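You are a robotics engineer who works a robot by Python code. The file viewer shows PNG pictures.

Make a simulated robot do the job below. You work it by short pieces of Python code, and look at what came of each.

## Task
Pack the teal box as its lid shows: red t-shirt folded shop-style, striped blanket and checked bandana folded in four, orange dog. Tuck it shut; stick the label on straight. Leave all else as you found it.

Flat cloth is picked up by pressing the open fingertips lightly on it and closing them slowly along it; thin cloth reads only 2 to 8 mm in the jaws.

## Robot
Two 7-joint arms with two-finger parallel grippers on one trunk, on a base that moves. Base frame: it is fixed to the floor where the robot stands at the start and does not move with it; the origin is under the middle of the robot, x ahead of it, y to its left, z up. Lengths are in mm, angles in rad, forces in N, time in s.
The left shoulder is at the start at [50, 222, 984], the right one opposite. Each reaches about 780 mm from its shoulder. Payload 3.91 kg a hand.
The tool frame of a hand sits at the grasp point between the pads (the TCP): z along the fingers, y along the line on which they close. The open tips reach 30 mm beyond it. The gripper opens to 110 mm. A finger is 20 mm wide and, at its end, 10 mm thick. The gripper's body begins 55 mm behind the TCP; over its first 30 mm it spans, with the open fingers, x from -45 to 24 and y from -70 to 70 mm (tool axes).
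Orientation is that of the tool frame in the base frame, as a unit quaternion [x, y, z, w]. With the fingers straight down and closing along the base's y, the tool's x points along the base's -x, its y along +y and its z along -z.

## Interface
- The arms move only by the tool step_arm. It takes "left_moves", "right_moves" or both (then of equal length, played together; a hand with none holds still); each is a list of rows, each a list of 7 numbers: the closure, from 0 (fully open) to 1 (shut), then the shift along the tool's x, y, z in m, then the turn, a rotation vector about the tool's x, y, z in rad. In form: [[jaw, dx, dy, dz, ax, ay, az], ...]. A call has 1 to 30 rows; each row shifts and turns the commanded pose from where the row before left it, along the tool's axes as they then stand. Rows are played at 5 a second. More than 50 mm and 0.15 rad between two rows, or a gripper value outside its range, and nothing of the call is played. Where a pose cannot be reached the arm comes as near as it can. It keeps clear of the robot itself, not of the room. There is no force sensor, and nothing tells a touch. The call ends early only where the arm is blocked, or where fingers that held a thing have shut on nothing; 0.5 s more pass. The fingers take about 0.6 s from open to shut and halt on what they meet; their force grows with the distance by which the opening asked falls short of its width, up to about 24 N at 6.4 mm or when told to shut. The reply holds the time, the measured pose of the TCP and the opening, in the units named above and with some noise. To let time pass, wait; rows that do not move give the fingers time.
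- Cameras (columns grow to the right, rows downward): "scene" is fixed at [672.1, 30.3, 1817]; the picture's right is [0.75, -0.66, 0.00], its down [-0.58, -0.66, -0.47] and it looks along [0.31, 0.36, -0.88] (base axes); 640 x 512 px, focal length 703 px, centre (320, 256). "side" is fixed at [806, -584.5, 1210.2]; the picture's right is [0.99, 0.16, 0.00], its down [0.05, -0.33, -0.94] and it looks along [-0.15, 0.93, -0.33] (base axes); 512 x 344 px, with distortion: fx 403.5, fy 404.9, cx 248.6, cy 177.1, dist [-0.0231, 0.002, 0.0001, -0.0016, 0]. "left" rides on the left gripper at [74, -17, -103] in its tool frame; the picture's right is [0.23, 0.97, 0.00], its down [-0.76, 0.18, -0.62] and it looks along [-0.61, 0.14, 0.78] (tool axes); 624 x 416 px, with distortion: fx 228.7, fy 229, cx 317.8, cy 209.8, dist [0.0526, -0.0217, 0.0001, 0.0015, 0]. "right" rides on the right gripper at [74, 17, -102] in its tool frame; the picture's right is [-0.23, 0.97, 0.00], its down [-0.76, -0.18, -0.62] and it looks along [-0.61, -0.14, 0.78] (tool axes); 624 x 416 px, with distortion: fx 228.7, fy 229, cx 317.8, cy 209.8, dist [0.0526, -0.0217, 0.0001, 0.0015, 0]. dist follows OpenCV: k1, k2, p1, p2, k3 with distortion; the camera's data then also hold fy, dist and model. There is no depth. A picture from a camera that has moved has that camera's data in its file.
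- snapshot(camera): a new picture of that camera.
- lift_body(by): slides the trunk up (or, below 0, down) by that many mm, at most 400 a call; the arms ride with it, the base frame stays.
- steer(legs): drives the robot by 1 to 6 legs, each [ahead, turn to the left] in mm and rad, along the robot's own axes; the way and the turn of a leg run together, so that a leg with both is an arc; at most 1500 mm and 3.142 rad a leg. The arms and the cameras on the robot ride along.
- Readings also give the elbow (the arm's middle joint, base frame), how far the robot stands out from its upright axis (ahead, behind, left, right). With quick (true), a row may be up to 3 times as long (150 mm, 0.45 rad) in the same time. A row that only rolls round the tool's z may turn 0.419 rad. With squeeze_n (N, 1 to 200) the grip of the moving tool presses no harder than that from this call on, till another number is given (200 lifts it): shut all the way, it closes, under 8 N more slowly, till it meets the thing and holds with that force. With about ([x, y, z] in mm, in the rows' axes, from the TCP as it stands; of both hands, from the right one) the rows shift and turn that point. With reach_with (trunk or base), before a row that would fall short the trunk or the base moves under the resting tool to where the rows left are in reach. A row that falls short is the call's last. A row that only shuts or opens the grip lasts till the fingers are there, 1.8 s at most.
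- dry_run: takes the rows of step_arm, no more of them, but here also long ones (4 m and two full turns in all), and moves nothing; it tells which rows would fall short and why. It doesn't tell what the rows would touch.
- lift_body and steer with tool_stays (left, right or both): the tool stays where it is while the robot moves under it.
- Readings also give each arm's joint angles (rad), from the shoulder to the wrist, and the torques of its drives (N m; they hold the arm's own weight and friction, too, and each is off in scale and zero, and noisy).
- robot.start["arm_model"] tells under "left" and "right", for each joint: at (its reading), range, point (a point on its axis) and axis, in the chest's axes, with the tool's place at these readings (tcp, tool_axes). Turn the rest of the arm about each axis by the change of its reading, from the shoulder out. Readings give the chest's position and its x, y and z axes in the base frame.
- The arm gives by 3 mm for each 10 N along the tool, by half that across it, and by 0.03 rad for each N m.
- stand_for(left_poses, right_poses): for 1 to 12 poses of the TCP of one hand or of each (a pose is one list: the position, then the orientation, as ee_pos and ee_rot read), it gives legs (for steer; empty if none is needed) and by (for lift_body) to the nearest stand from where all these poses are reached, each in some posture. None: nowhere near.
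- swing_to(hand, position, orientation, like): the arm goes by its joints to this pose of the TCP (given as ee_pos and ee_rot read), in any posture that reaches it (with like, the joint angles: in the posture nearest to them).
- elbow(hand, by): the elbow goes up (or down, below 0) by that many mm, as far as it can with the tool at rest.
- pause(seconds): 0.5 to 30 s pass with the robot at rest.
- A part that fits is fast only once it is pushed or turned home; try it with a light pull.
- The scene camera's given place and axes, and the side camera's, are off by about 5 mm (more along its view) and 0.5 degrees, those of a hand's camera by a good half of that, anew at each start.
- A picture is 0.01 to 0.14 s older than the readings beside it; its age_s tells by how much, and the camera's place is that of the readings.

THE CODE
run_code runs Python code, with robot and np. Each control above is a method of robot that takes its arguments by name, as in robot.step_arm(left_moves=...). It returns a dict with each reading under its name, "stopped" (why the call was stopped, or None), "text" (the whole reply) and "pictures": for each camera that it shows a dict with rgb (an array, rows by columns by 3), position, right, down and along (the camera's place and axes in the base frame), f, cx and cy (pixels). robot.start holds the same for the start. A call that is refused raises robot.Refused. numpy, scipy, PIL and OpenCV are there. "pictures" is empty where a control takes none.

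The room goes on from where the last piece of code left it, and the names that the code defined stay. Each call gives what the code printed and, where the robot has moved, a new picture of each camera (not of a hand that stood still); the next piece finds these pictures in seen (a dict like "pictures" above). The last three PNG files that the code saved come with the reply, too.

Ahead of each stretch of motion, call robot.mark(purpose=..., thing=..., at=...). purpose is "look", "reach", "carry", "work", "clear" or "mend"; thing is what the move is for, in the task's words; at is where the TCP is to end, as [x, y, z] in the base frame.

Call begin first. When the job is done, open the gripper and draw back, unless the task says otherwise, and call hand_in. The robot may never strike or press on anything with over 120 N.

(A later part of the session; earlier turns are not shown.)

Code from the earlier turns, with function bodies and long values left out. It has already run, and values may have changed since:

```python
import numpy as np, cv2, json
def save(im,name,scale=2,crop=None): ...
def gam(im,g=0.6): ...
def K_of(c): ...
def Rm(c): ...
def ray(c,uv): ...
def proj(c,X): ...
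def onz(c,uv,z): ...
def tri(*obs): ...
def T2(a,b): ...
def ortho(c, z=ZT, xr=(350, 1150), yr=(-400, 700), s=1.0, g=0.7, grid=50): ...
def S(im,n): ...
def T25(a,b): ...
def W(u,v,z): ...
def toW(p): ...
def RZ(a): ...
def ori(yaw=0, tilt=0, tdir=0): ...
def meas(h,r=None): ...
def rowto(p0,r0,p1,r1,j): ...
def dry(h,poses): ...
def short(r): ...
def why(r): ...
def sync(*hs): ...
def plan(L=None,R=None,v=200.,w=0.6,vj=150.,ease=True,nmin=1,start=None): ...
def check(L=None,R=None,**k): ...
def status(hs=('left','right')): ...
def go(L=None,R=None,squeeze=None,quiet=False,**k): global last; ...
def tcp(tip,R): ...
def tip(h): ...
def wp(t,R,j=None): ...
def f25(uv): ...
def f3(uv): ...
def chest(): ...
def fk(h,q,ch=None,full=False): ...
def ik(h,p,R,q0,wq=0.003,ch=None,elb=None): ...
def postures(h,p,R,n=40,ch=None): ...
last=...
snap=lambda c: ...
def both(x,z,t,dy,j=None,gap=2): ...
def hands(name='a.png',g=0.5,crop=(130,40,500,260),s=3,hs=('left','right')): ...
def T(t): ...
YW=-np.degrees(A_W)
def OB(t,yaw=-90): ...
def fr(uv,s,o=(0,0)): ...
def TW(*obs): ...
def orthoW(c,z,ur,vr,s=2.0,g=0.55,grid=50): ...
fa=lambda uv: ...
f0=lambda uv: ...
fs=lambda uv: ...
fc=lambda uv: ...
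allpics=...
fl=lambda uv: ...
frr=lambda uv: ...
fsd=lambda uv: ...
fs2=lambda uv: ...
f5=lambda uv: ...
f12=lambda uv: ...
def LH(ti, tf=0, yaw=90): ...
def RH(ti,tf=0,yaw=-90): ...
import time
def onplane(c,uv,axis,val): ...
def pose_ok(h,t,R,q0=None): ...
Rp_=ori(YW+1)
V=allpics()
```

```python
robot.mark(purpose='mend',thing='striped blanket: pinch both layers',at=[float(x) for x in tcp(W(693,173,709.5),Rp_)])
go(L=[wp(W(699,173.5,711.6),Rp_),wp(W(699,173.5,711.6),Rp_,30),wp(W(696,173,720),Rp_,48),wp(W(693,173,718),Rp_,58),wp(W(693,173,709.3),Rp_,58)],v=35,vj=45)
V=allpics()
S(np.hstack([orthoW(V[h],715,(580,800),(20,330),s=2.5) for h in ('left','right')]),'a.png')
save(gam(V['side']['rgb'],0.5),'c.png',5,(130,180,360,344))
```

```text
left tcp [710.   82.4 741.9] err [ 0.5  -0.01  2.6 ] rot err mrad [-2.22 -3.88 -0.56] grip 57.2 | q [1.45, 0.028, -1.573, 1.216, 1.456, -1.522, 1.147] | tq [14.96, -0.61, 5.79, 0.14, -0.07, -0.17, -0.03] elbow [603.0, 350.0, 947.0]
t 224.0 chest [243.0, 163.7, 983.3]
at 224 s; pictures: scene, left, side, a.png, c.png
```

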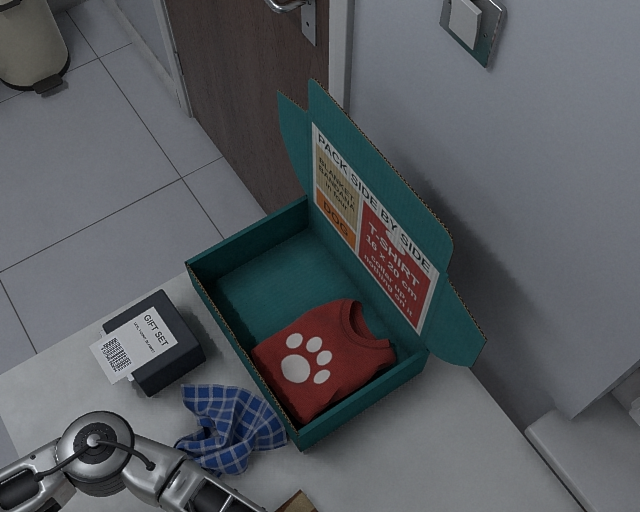

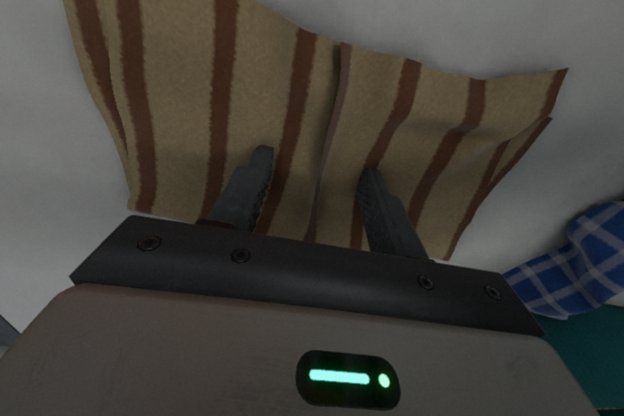

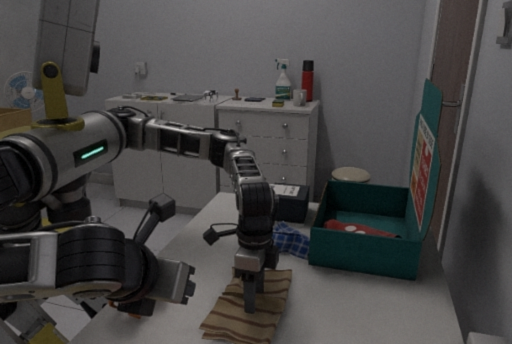

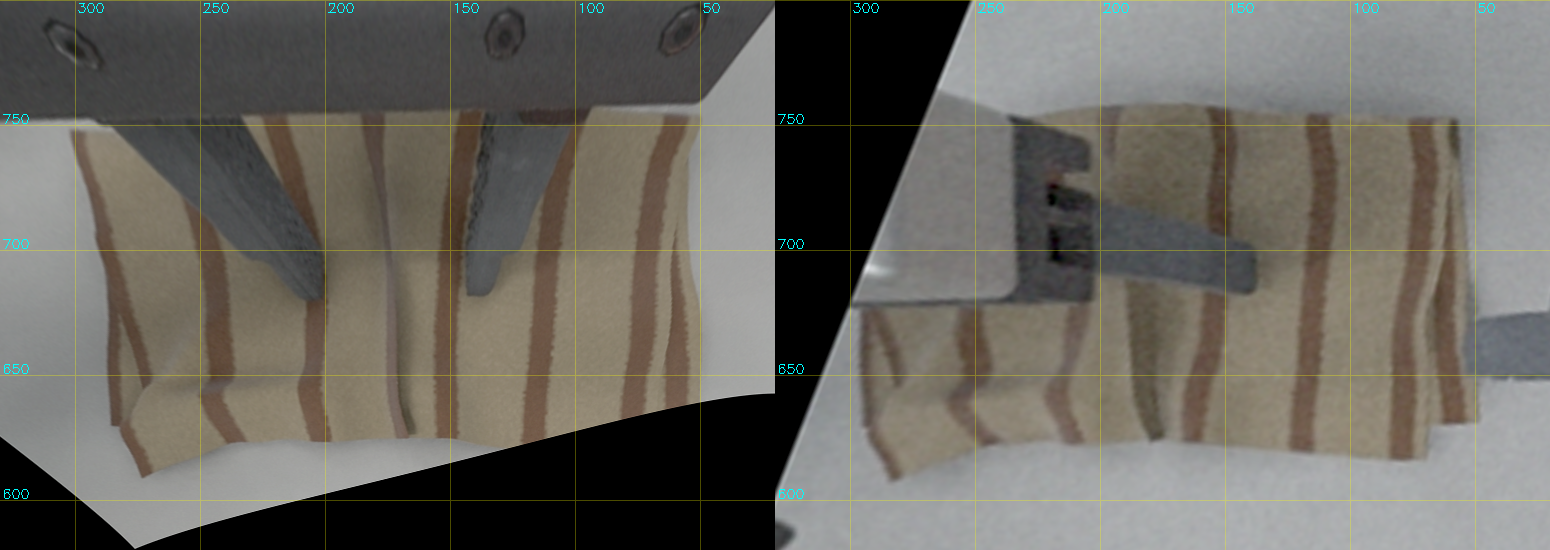

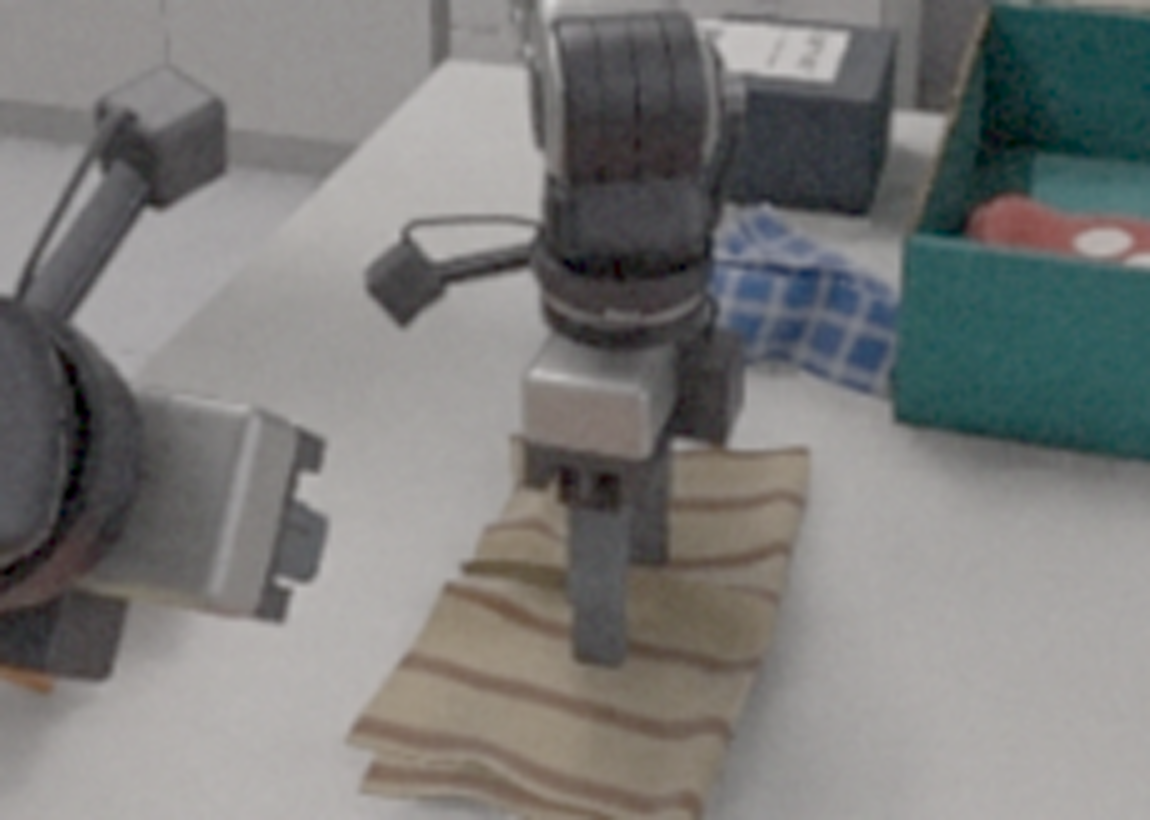

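```python
go(L=[(None,None,74)],vj=40,quiet=True)
go(L=[(None,None,0)],vj=32)
V=allpics()
S(np.hstack([orthoW(V[h],715,(580,800),(20,330),s=2.5) for h in ('left','right')]),'a.png')
save(gam(V['side']['rgb'],0.5),'c.png',5,(130,180,360,344))
```

```text
left tcp [709.7  82.  741.9] err [ 0.2  -0.41  2.6 ] rot err mrad [-4.33 -5.77 -0.56] grip 3.8 | q [1.447, 0.03, -1.569, 1.222, 1.45, -1.52, 1.152] | tq [14.86, -0.33, 5.92, 0.37, -0.13, -0.14, -0.07] elbow [602.0, 351.0, 947.0]
t 235.8 chest [243.0, 163.7, 983.3]
at 236 s; pictures: scene, left, side, a.png, c.png
```

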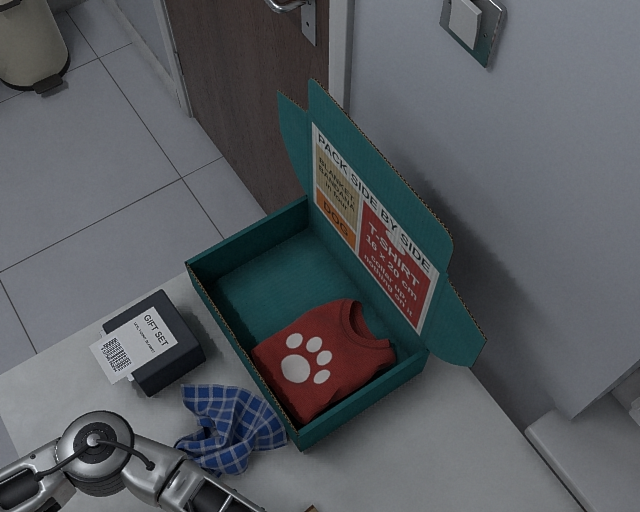

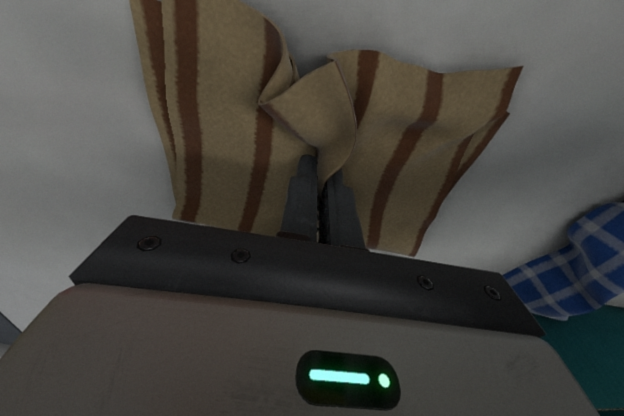

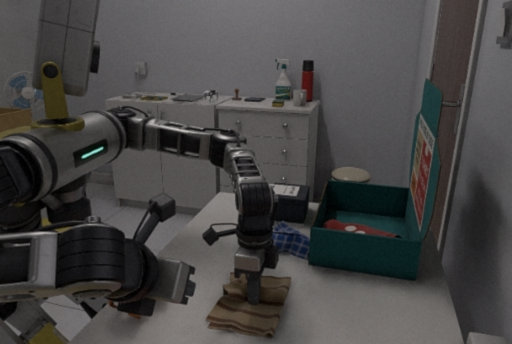

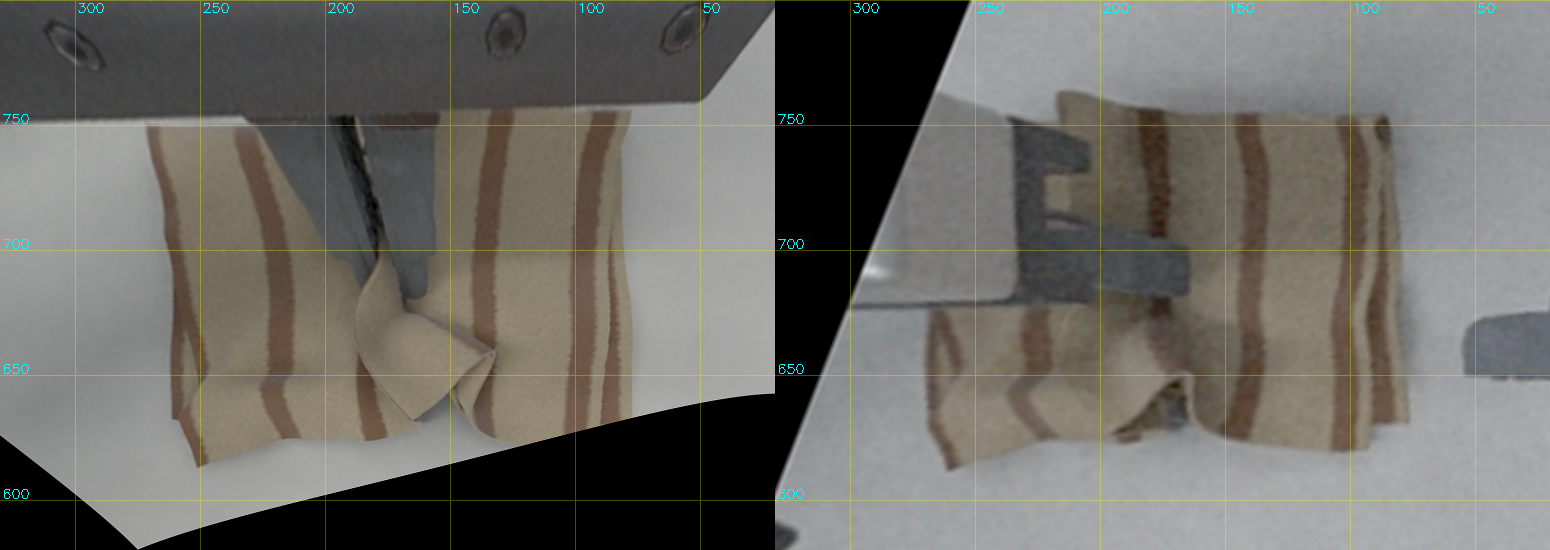

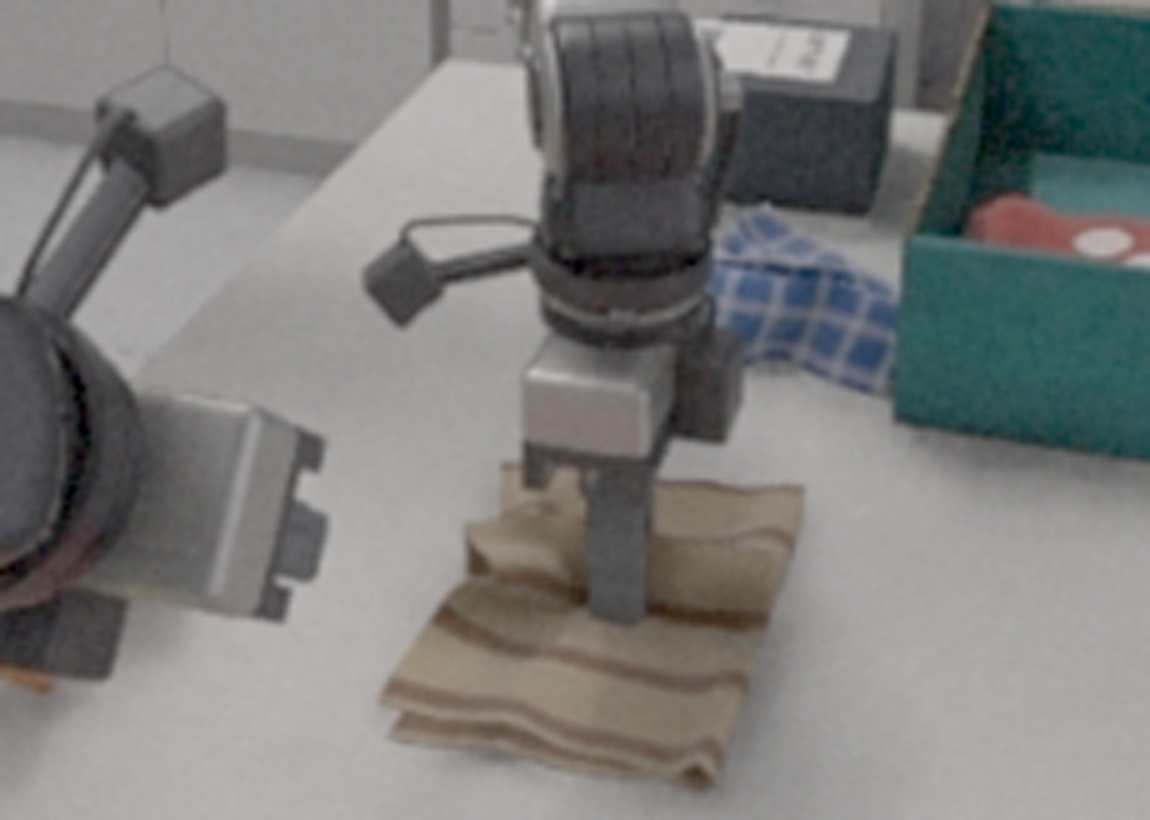

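```python
robot.mark(purpose='carry',thing='striped blanket, folded in four, to the back left of the box',at=[float(x) for x in tcp(W(892,598,738),OB(24))])
go(L=[wp(W(693,173,770),Rp_),wp(W(693,176,835),Rp_),wp(W(700,215,895),ori(YW-15))],v=[70,90,130])
time.sleep(0.7)
V=allpics()
S(np.vstack([cv2.resize(gam(V[h]['rgb'],0.5)[0:260,60:560],None,fx=2.4,fy=2.4,interpolation=cv2.INTER_CUBIC) for h in ('left','right')]),'a.png')
save(gam(V['side']['rgb'],0.5),'c.png',7,(190,140,350,290))
```

```text
left tcp [721.4 124.  926. ] err [-0.44  0.84  1.  ] rot err mrad [-3.92  0.78  2.29] grip 3.8 | q [1.747, 0.112, -1.379, 1.211, 1.667, -1.826, 0.806] | tq [16.7, 1.02, 7.16, -0.36, -0.08, -0.24, -0.12] elbow [601.0, 376.0, 1041.0]
t 238.6 chest [243.3, 163.7, 984.4]
at 240 s; pictures: scene, left, side, a.png, c.png
```

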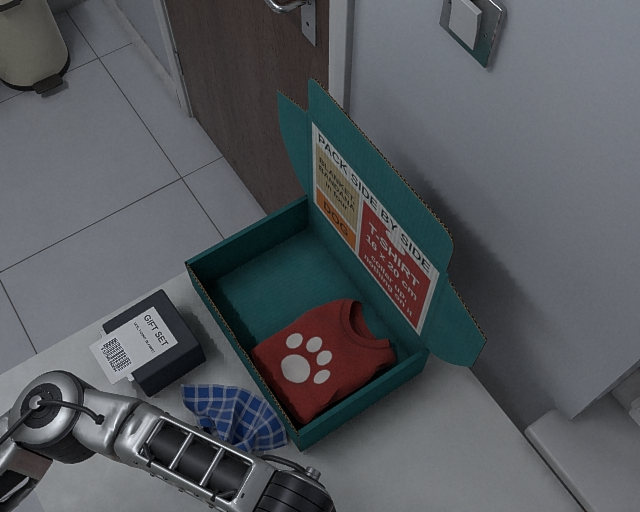

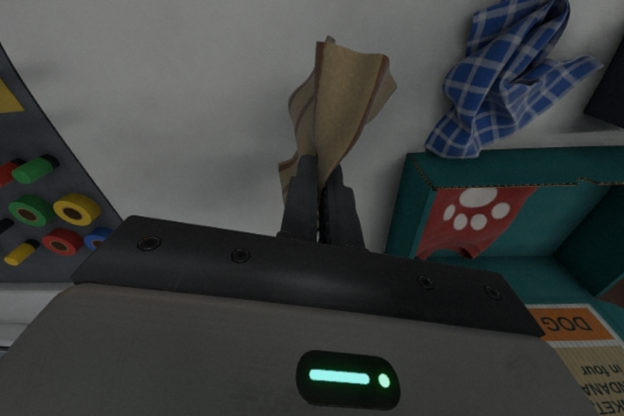

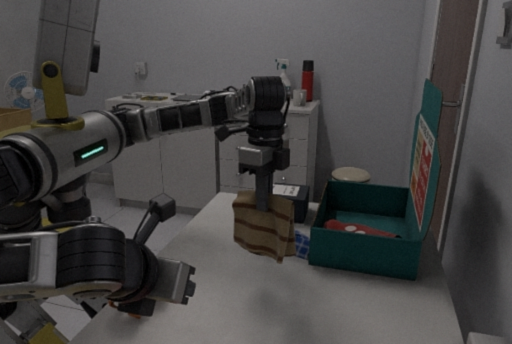

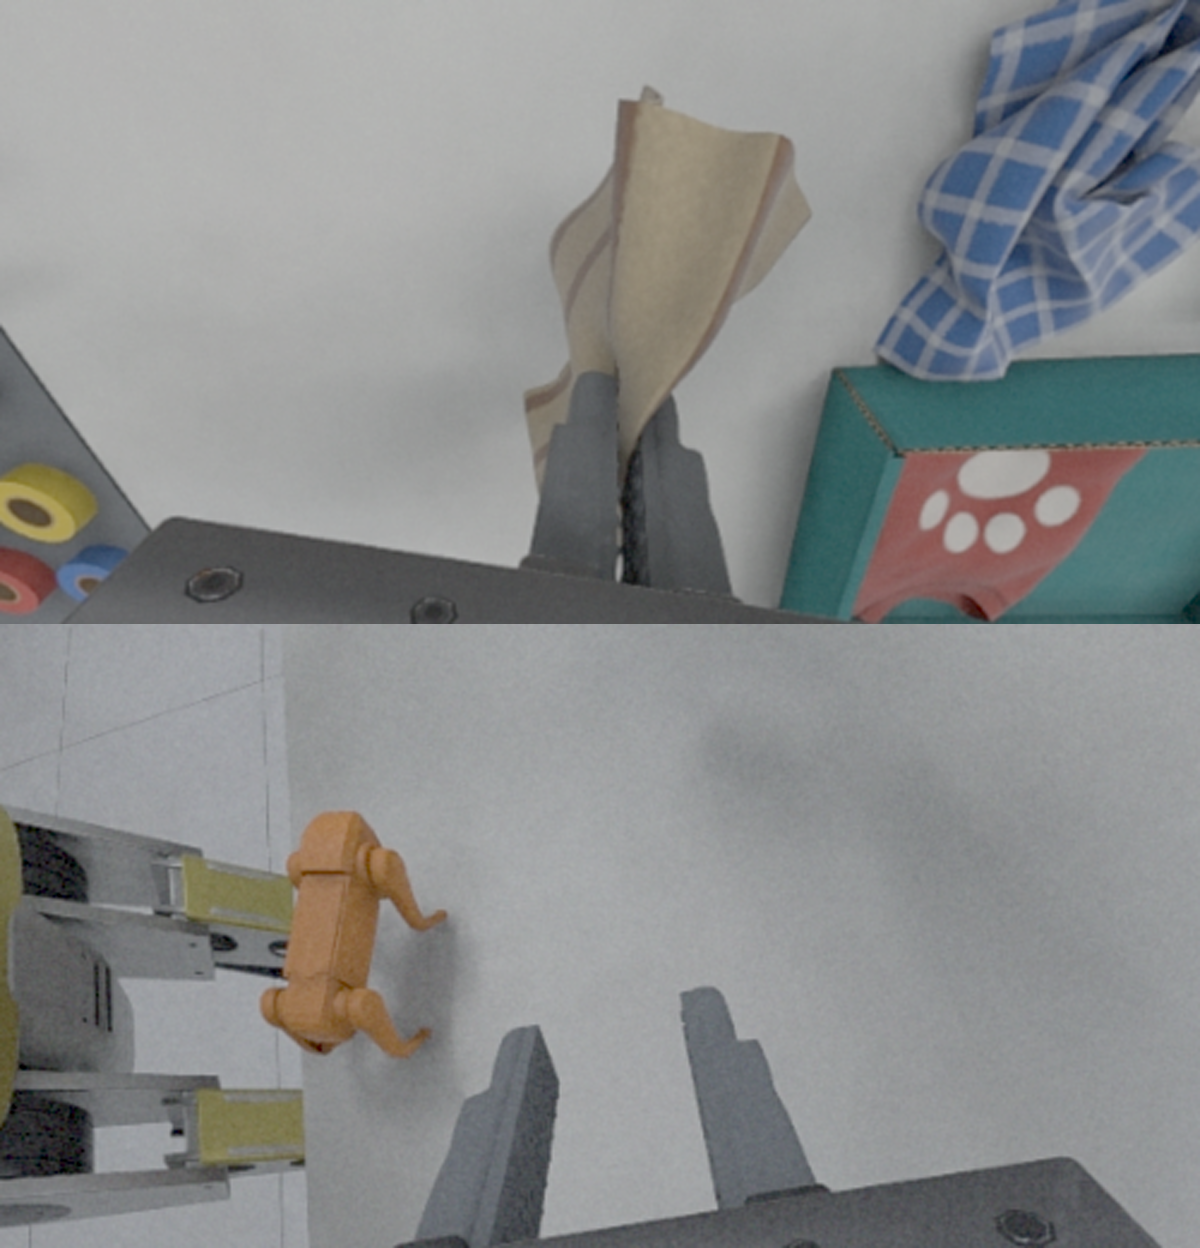

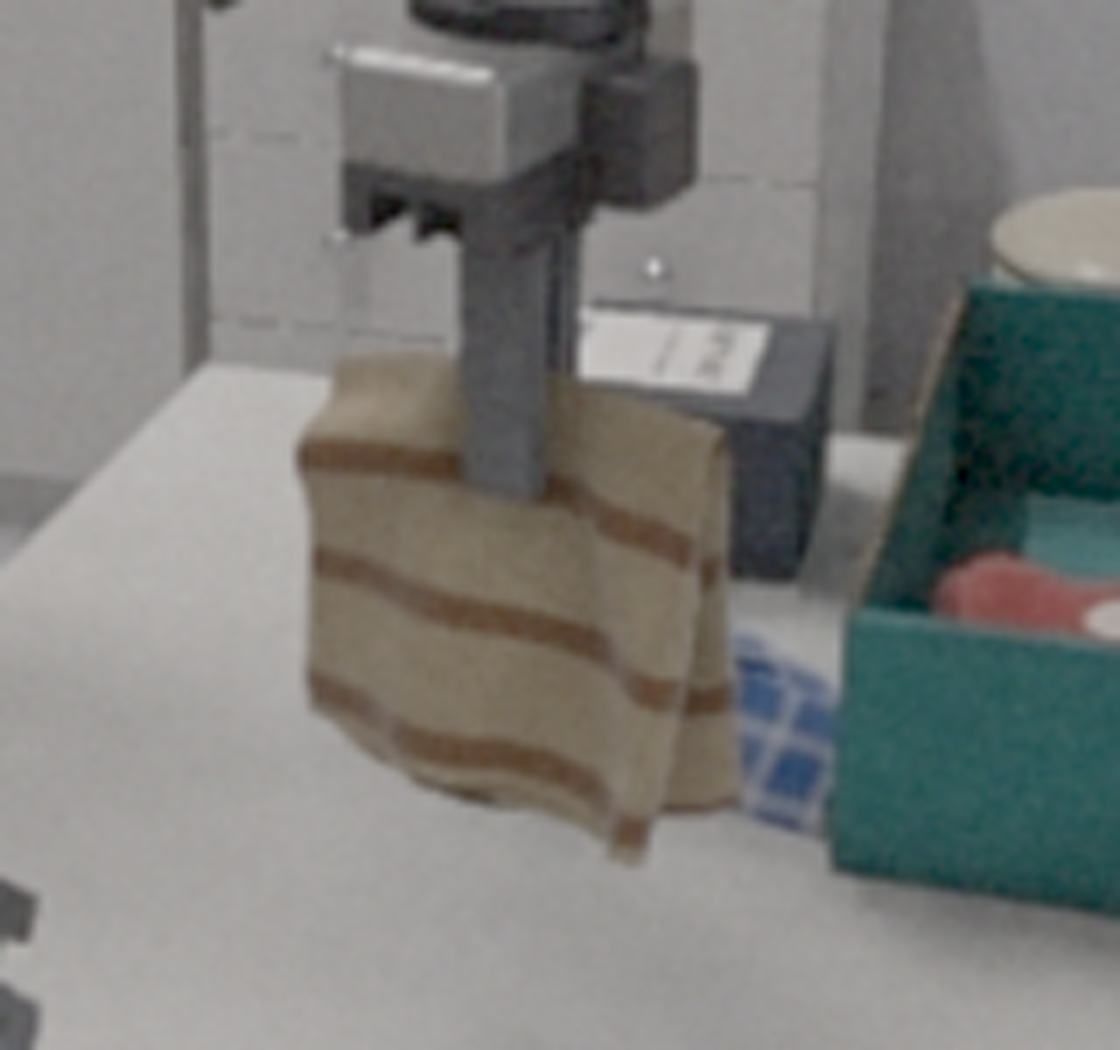

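```python
p,r=meas('left'); T0=tip('left')
def loc(X): return np.round(r.inv().apply(X-T0),1)
X,e=tri((V['left'],fr((527,391),2.4,(60,0))),(V['side'],fr((635,866),7,(190,140)))); print('near fold corner',loc(X),e)
X,e=tri((V['left'],fr((619,100),2.4,(60,0))),(V['side'],fr((298,455),7,(190,140)))); print('stripe end',loc(X),e)
X,e=tri((V['left'],fr((553,245),2.4,(60,0))),(V['side'],fr((308,705),7,(190,140)))); print('near free corner',loc(X),e)
for nm,uv in [('far fold corner',(745,805)),('ridge end fold side',(727,430)),('ridge free side',(335,365))]:
    o,v=ray(V['side'],fr(uv,7,(190,140))); ol=r.inv().apply(o-T0); vl_=r.inv().apply(v)
    print(nm,[np.round(ol+vl_*(y-ol[1])/vl_[1]) for y in (0,15,30)])
o,v=ray(V['left'],fr((811,213),2.4,(60,0))); ol=r.inv().apply(o-T0); vl_=r.inv().apply(v); print('far free corner',[np.round(ol+vl_*(z-ol[2])/vl_[2]) for z in (60,75,90)])
Lp=[wp(W(790,400,935),ori(YW-55,18,YW+10)),wp(W(900,570,925),OB(42,-85)),wp(W(965,598,885),OB(52)),wp(W(985,598,835),OB(54))]
print(check(L=Lp,v=200,w=0.7))
```

```text
near fold corner [-48.9 -29.4  91.3] [1.7, 1.7]
stripe end [ 66.5 -15.2   2. ] [0.1, 0.1]
near free corner [ 34.1 -35.2  59.5] [14.0, 14.0]
far fold corner [array([-69.,   0.,  80.]), array([-62.,  15.,  90.]), array([-55.,  30.,  99.])]
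ridge end fold side [array([-59.,   0., -28.]), array([-52.,  15., -21.]), array([-45.,  30., -14.])]
ridge free side [array([ 64.,   0., -21.]), array([ 74.,  15., -14.]), array([84., 30., -7.])]
far free corner [array([50., 50., 60.]), array([48., 55., 75.]), array([46., 60., 90.])]
dry 15 rows: every row is in reach
True
at 240 s; pictures: scene, side
```

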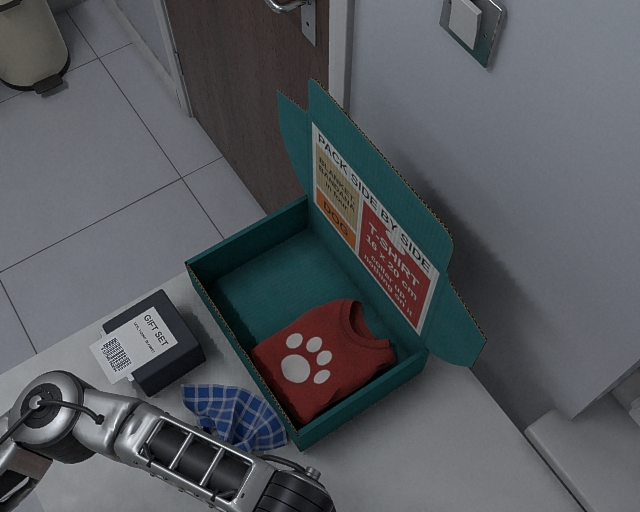

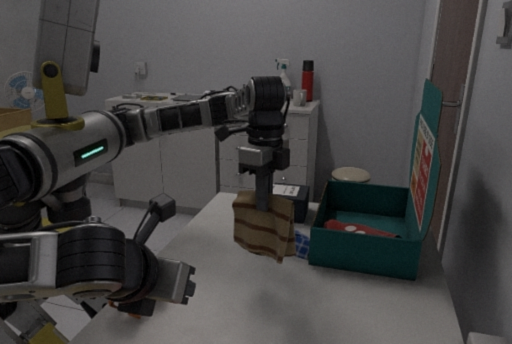

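```python
Lp=[wp(W(780,390,935),ori(YW-55,18,YW+10)),wp(W(890,560,925),OB(42,-85)),wp(W(950,593,885),OB(50)),wp(W(972,594,838),OB(52))]
if check(L=Lp,v=[220,220,150,100],w=0.7):
    go(L=Lp,v=[220,220,150,100],w=0.7)
    time.sleep(0.5)
    V=allpics()
    save(gam(V['left']['rgb'],0.5),'a.png',3,(120,0,520,260))
    save(gam(V['scene']['rgb'],0.5),'b.png',5,(170,150,400,380))
    save(gam(V['side']['rgb'],0.5),'c.png',7,(290,130,450,270))
```

```text
dry 17 rows: every row is in reach
left tcp [1016.   467.5  856.8] err [-0.89  0.43  0.33] rot err mrad [-1.74  2.57  0.51] grip 3.8 | q [1.475, 0.552, -1.316, 0.627, 1.365, -0.716, -1.578] | tq [19.78, 0.64, 4.83, 1.36, -0.13, 0.41, -0.03] elbow [580.0, 504.0, 963.0]
t 244.2 chest [243.3, 163.7, 983.9]
at 245 s; pictures: scene, left, side, a.png, b.png, c.png
```

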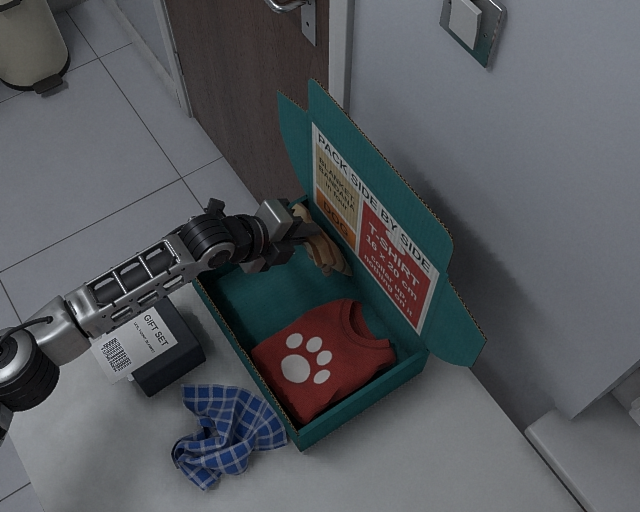

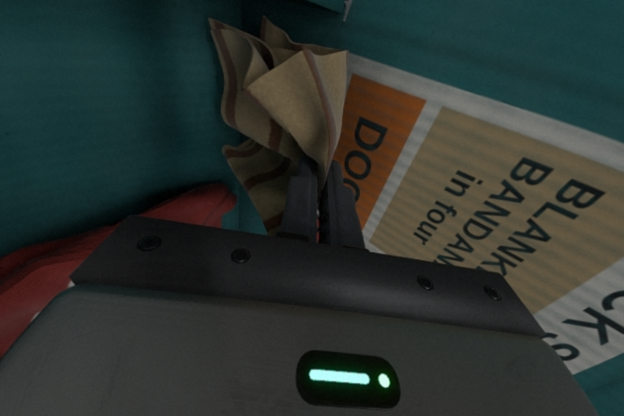

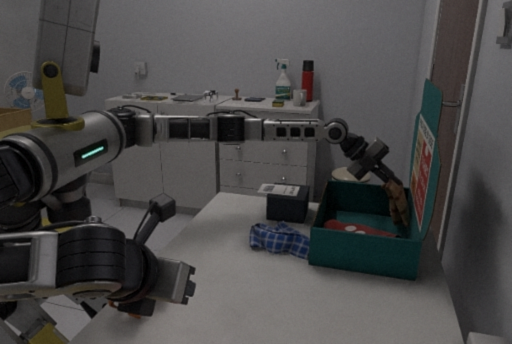

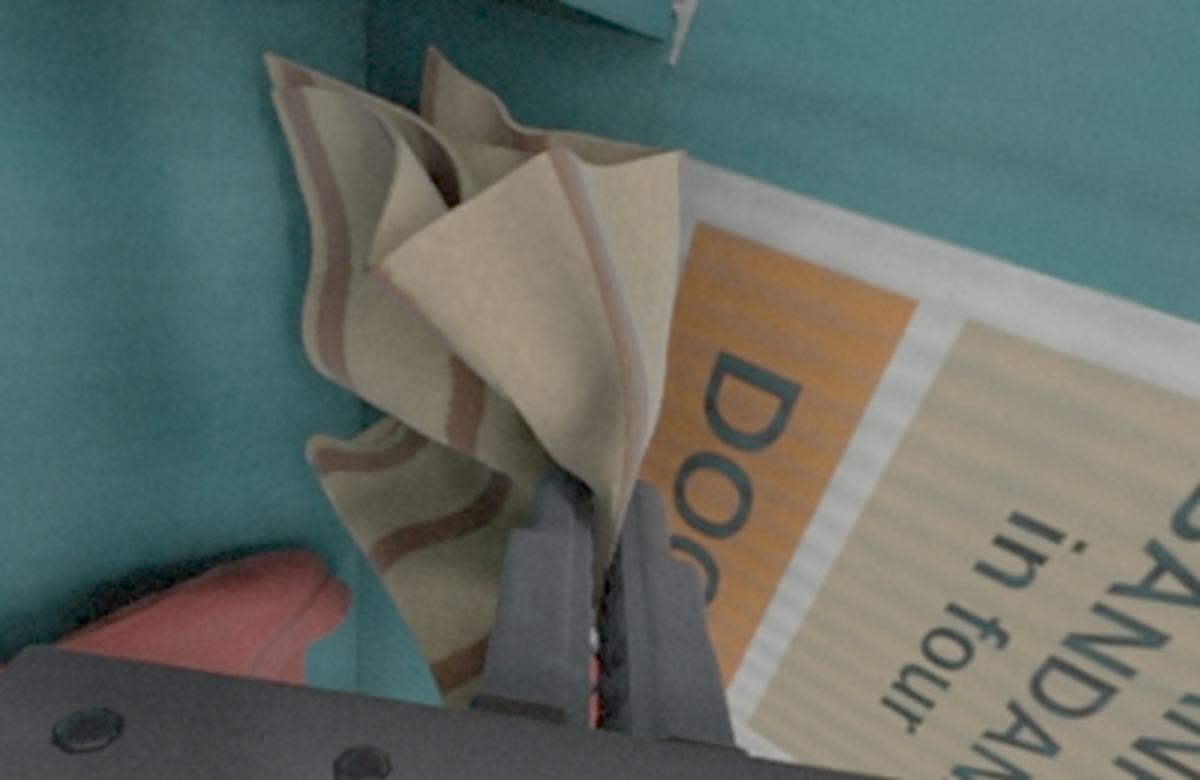

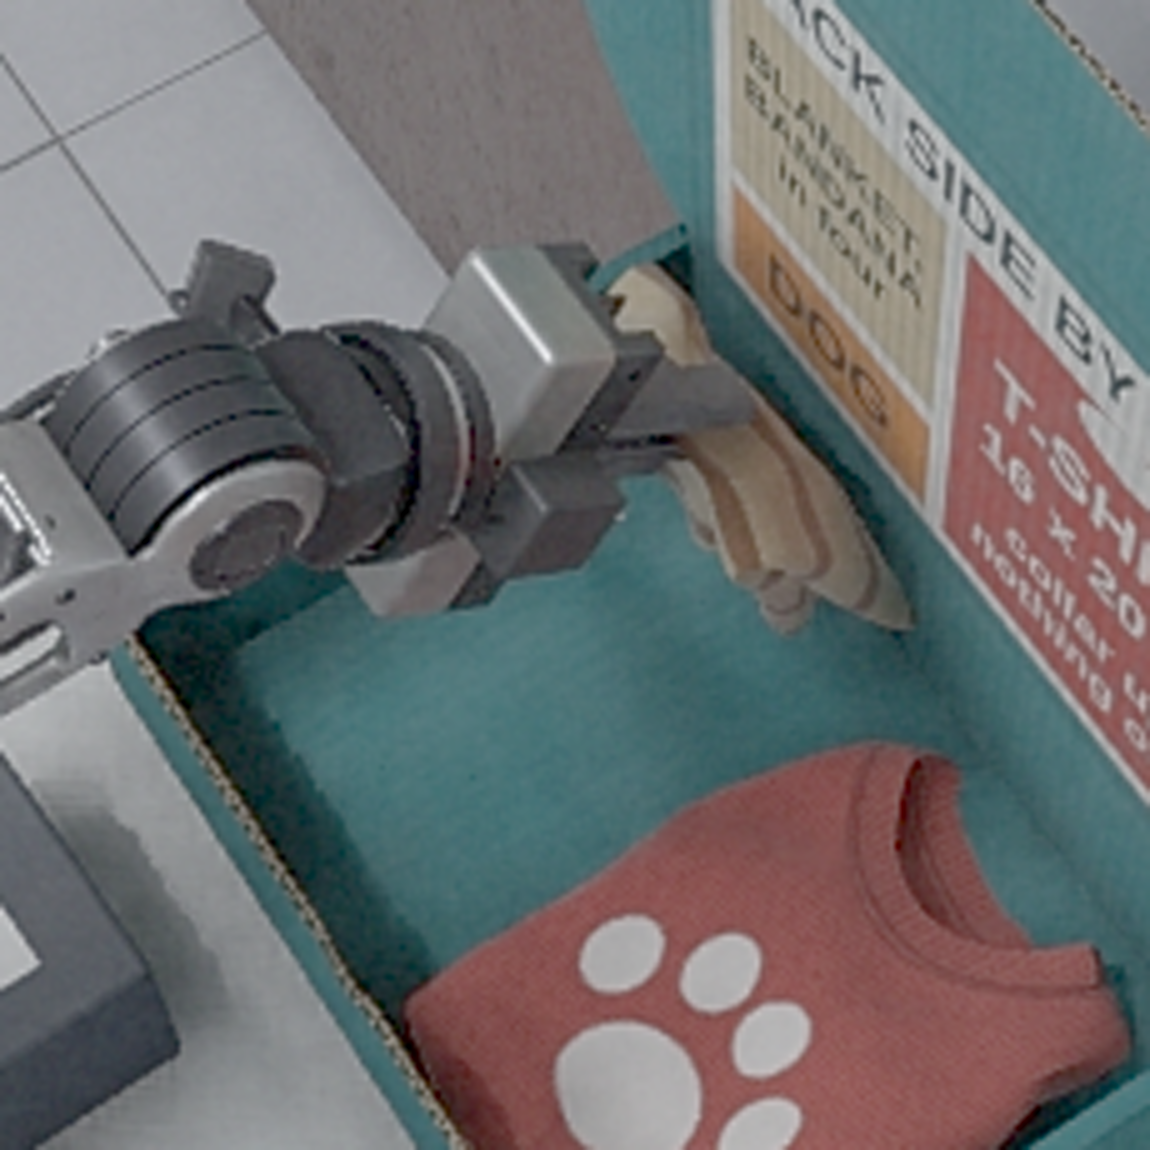

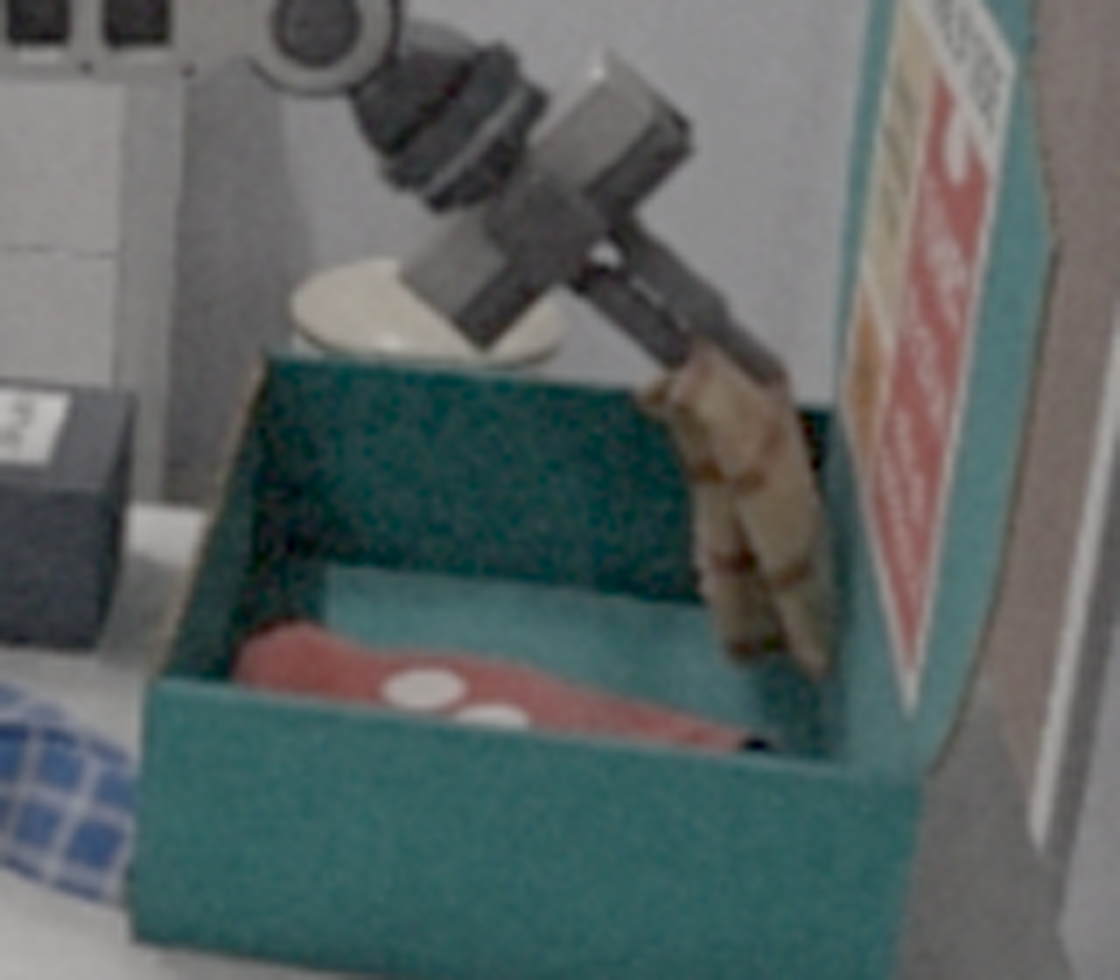

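```python
print(TW((V['left'],fr((315,440),3,(120,0))),(V['scene'],fr((790,635),5,(170,150))),(V['side'],fr((740,660),7,(290,130)))))
print(TW((V['scene'],fr((912,628),5,(170,150))),(V['side'],fr((820,680),7,(290,130)))))
def bodycorner(u,z,t): 
    t=np.radians(t); cu,cz=u-85*np.sin(t)-70*np.cos(t),z+85*np.cos(t)-70*np.sin(t); return round(cu),round(cz),round(cu-max(0,806-cz)*np.tan(t))
path=[(970,808,51),(942,799,43),(914,778,33),(898,752,26),(895,738,24)]
print([bodycorner(*p) for p in path])
Lp=[wp(W(u,595,z),OB(t)) for u,z,t in path]
if check(L=Lp,v=70,w=0.5):
    go(L=Lp,v=70,w=0.5)
    V=allpics()
    save(gam(V['left']['rgb'],0.5),'a.png',3,(120,0,520,260))
    save(gam(V['scene']['rgb'],0.5),'b.png',5,(170,150,400,380))
    save(gam(V['side']['rgb'],0.5),'c.png',7,(290,130,450,270))
```

```text
(array([973.25, 563.89, 735.6 ]), [3.0, 4.5, 4.2])
(array([1000.86,  532.17,  749.8 ]), [6.3, 6.3])
[(860, 807, 860), (833, 813, 833), (809, 811, 809), (798, 798, 794), (796, 787, 788)]
dry 11 rows: every row is in reach
left tcp [951.1 476.5 765.7] err [-0.91  0.01  0.29] rot err mrad [-6.08 -1.93  0.41] grip 3.8 | q [1.447, 0.49, -1.401, 0.496, 1.456, -1.107, -1.641] | tq [19.48, 0.84, 4.08, 1.03, -0.05, 0.13, -0.05] elbow [586.0, 486.0, 955.0]
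t 247.3 chest [243.3, 163.7, 984.6]
at 247 s; pictures: scene, left, side, a.png, b.png, c.png
```

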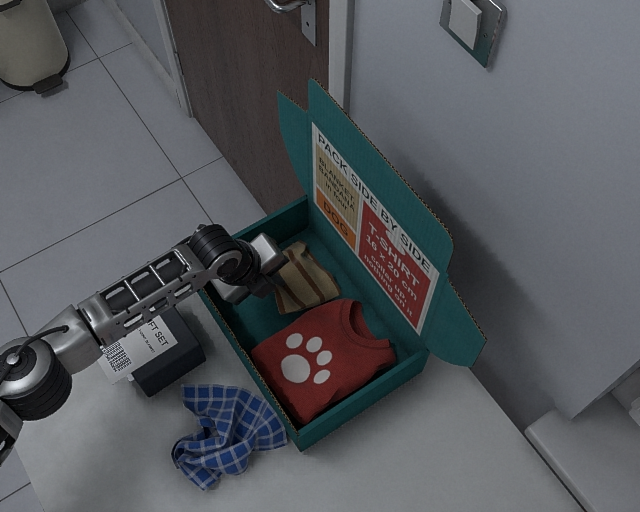

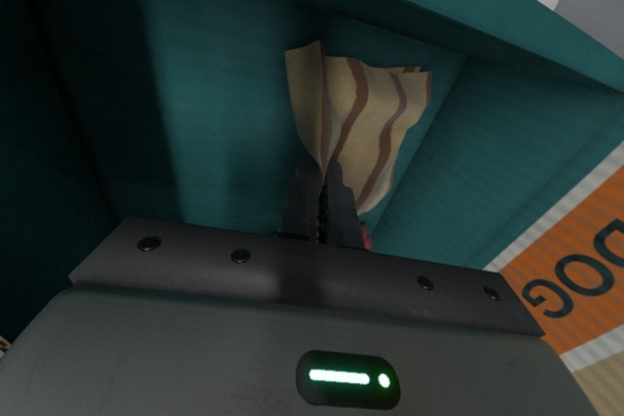

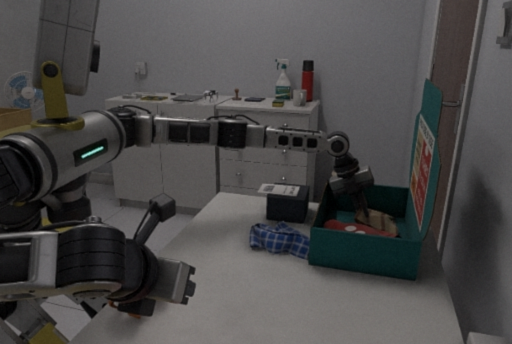

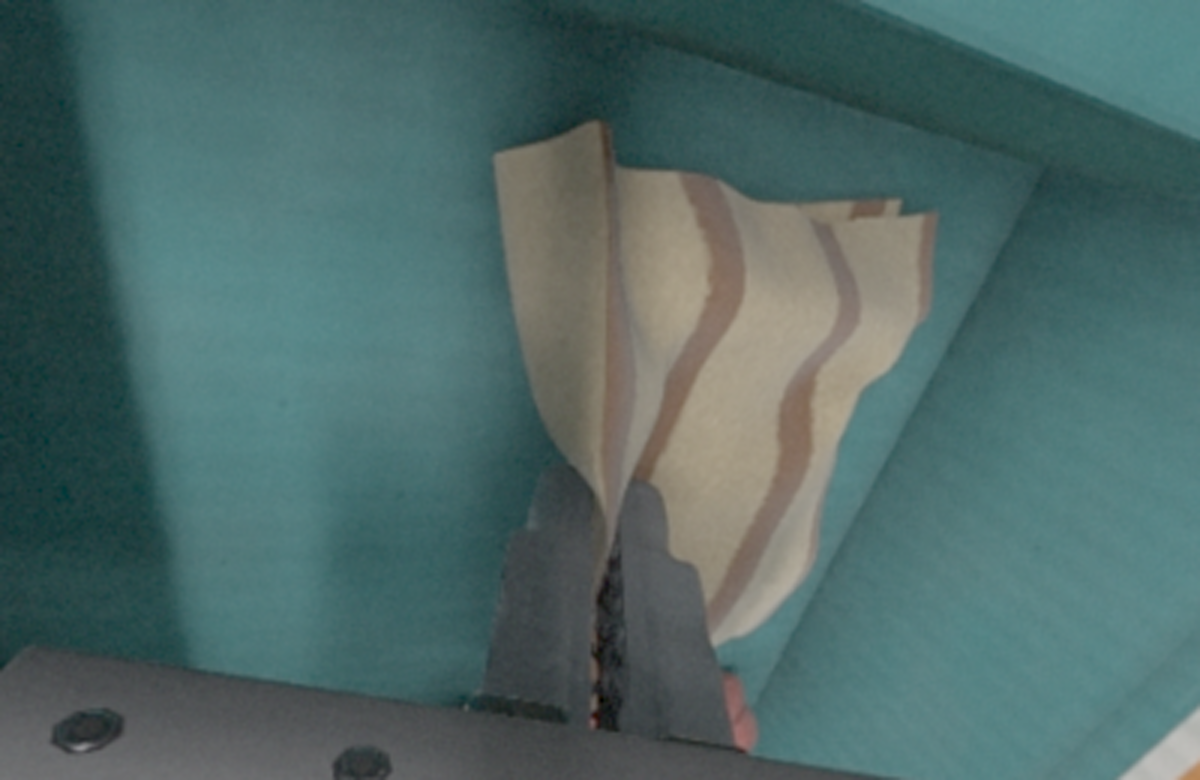

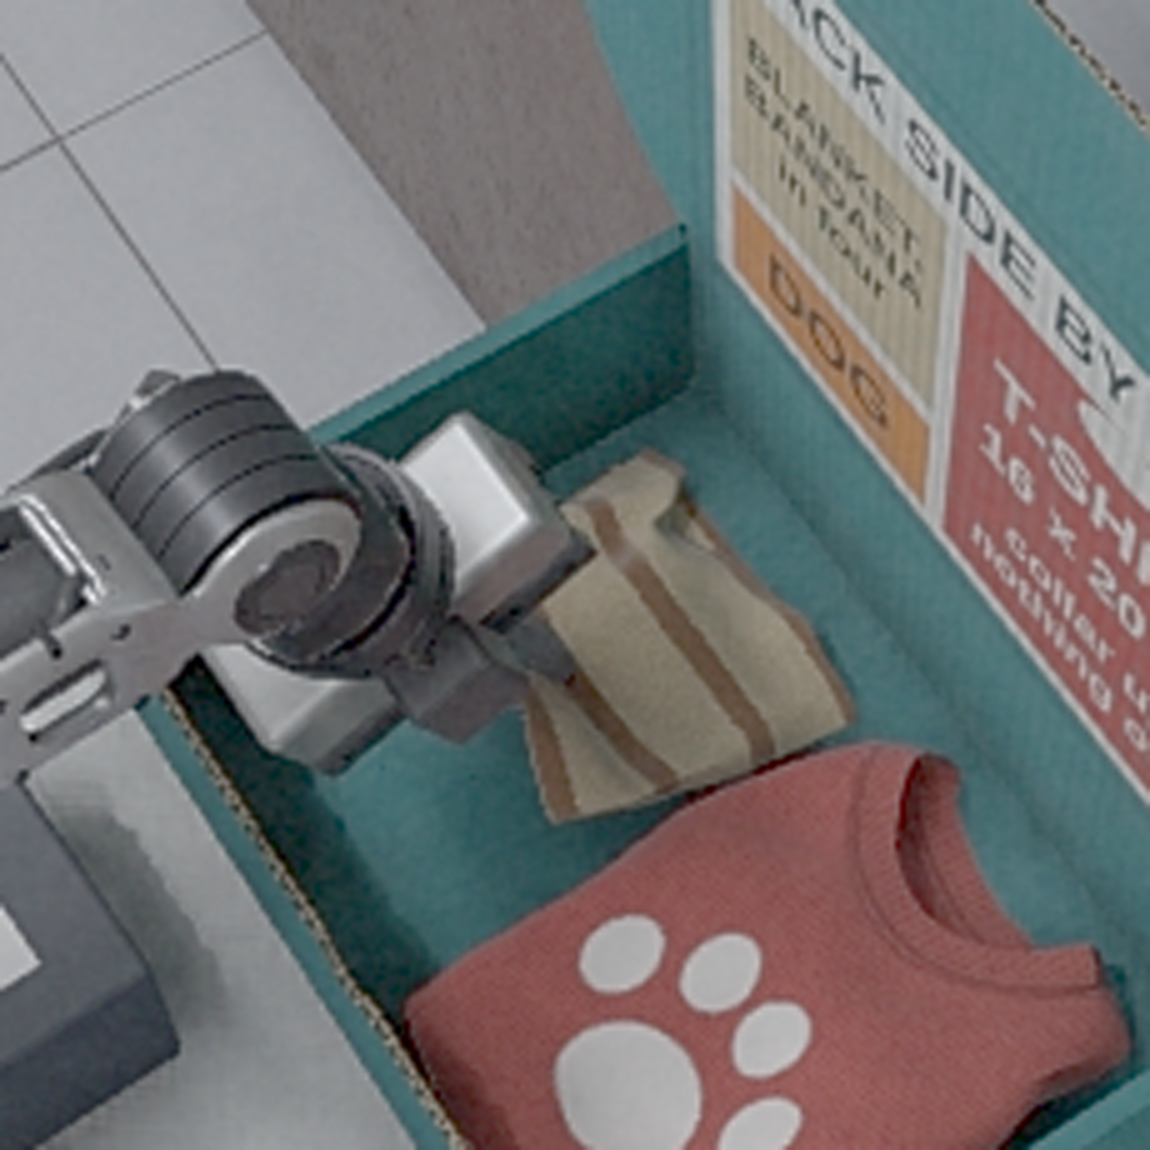

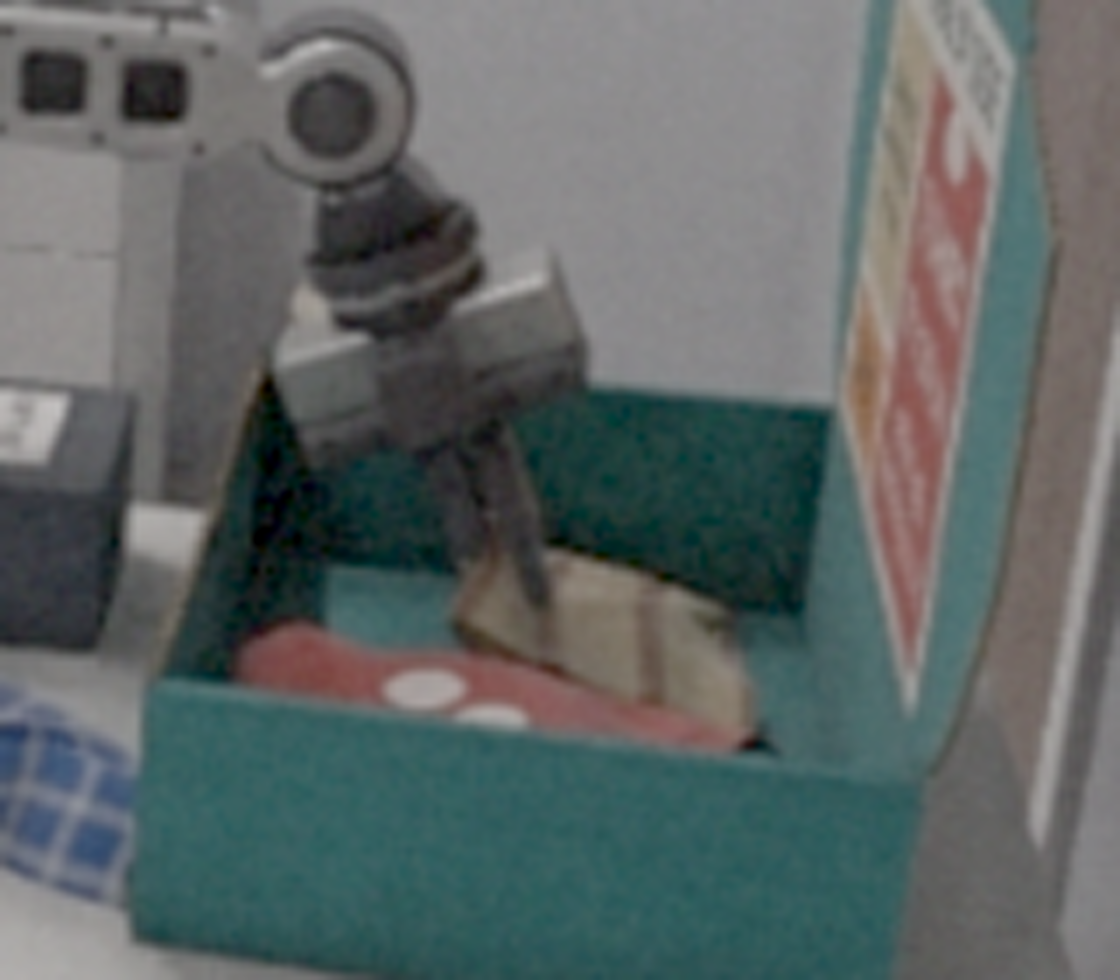

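```python
path=[(895,738,24,16),(890,750,22,20),(878,764,22,22),(862,790,22,28),(835,850,20,36)]
print([bodycorner(*p[:3]) for p in path])
Lp=[wp(W(u,595,z),OB(t),j) for u,z,t,j in path]
L2=[wp(W(760,545,880),OB(10,-80),42),wp(W(700,500,860),OB(0,-70),44)]
if check(L=Lp+L2,v=[50,50,50,80,140,160,160],vj=45):
    robot.mark(purpose='clear',thing='striped blanket',at=[float(x) for x in Lp[-1][0]])
    go(L=Lp,v=[50,50,50,80,140],vj=45)
    V=allpics(); Vq=V
    save(gam(V['left']['rgb'],0.5),'a.png',3,(170,0,570,260))
    save(gam(V['scene']['rgb'],0.5),'b.png',4,(150,190,400,500))
    S(orthoW(V['left'],720,(770,1020),(480,700),s=4),'c.png')
```

```text
[(796, 787, 788), (793, 803, 792), (781, 817, 781), (765, 843, 765), (740, 906, 740)]
dry 16 rows: every row is in reach
left tcp [893.7 485.4 878.9] err [-0.73  1.44  0.71] rot err mrad [-1.6  -6.74  5.29] grip 34.3 | q [1.648, 0.749, -1.429, 0.967, 1.454, -1.41, -1.412] | tq [17.27, -0.91, 6.77, -0.06, 0.0, 0.07, -0.12] elbow [551.0, 554.0, 1004.0]
t 250.0 chest [243.3, 163.7, 983.5]
at 250 s; pictures: scene, left, side, a.png, b.png, c.png
```

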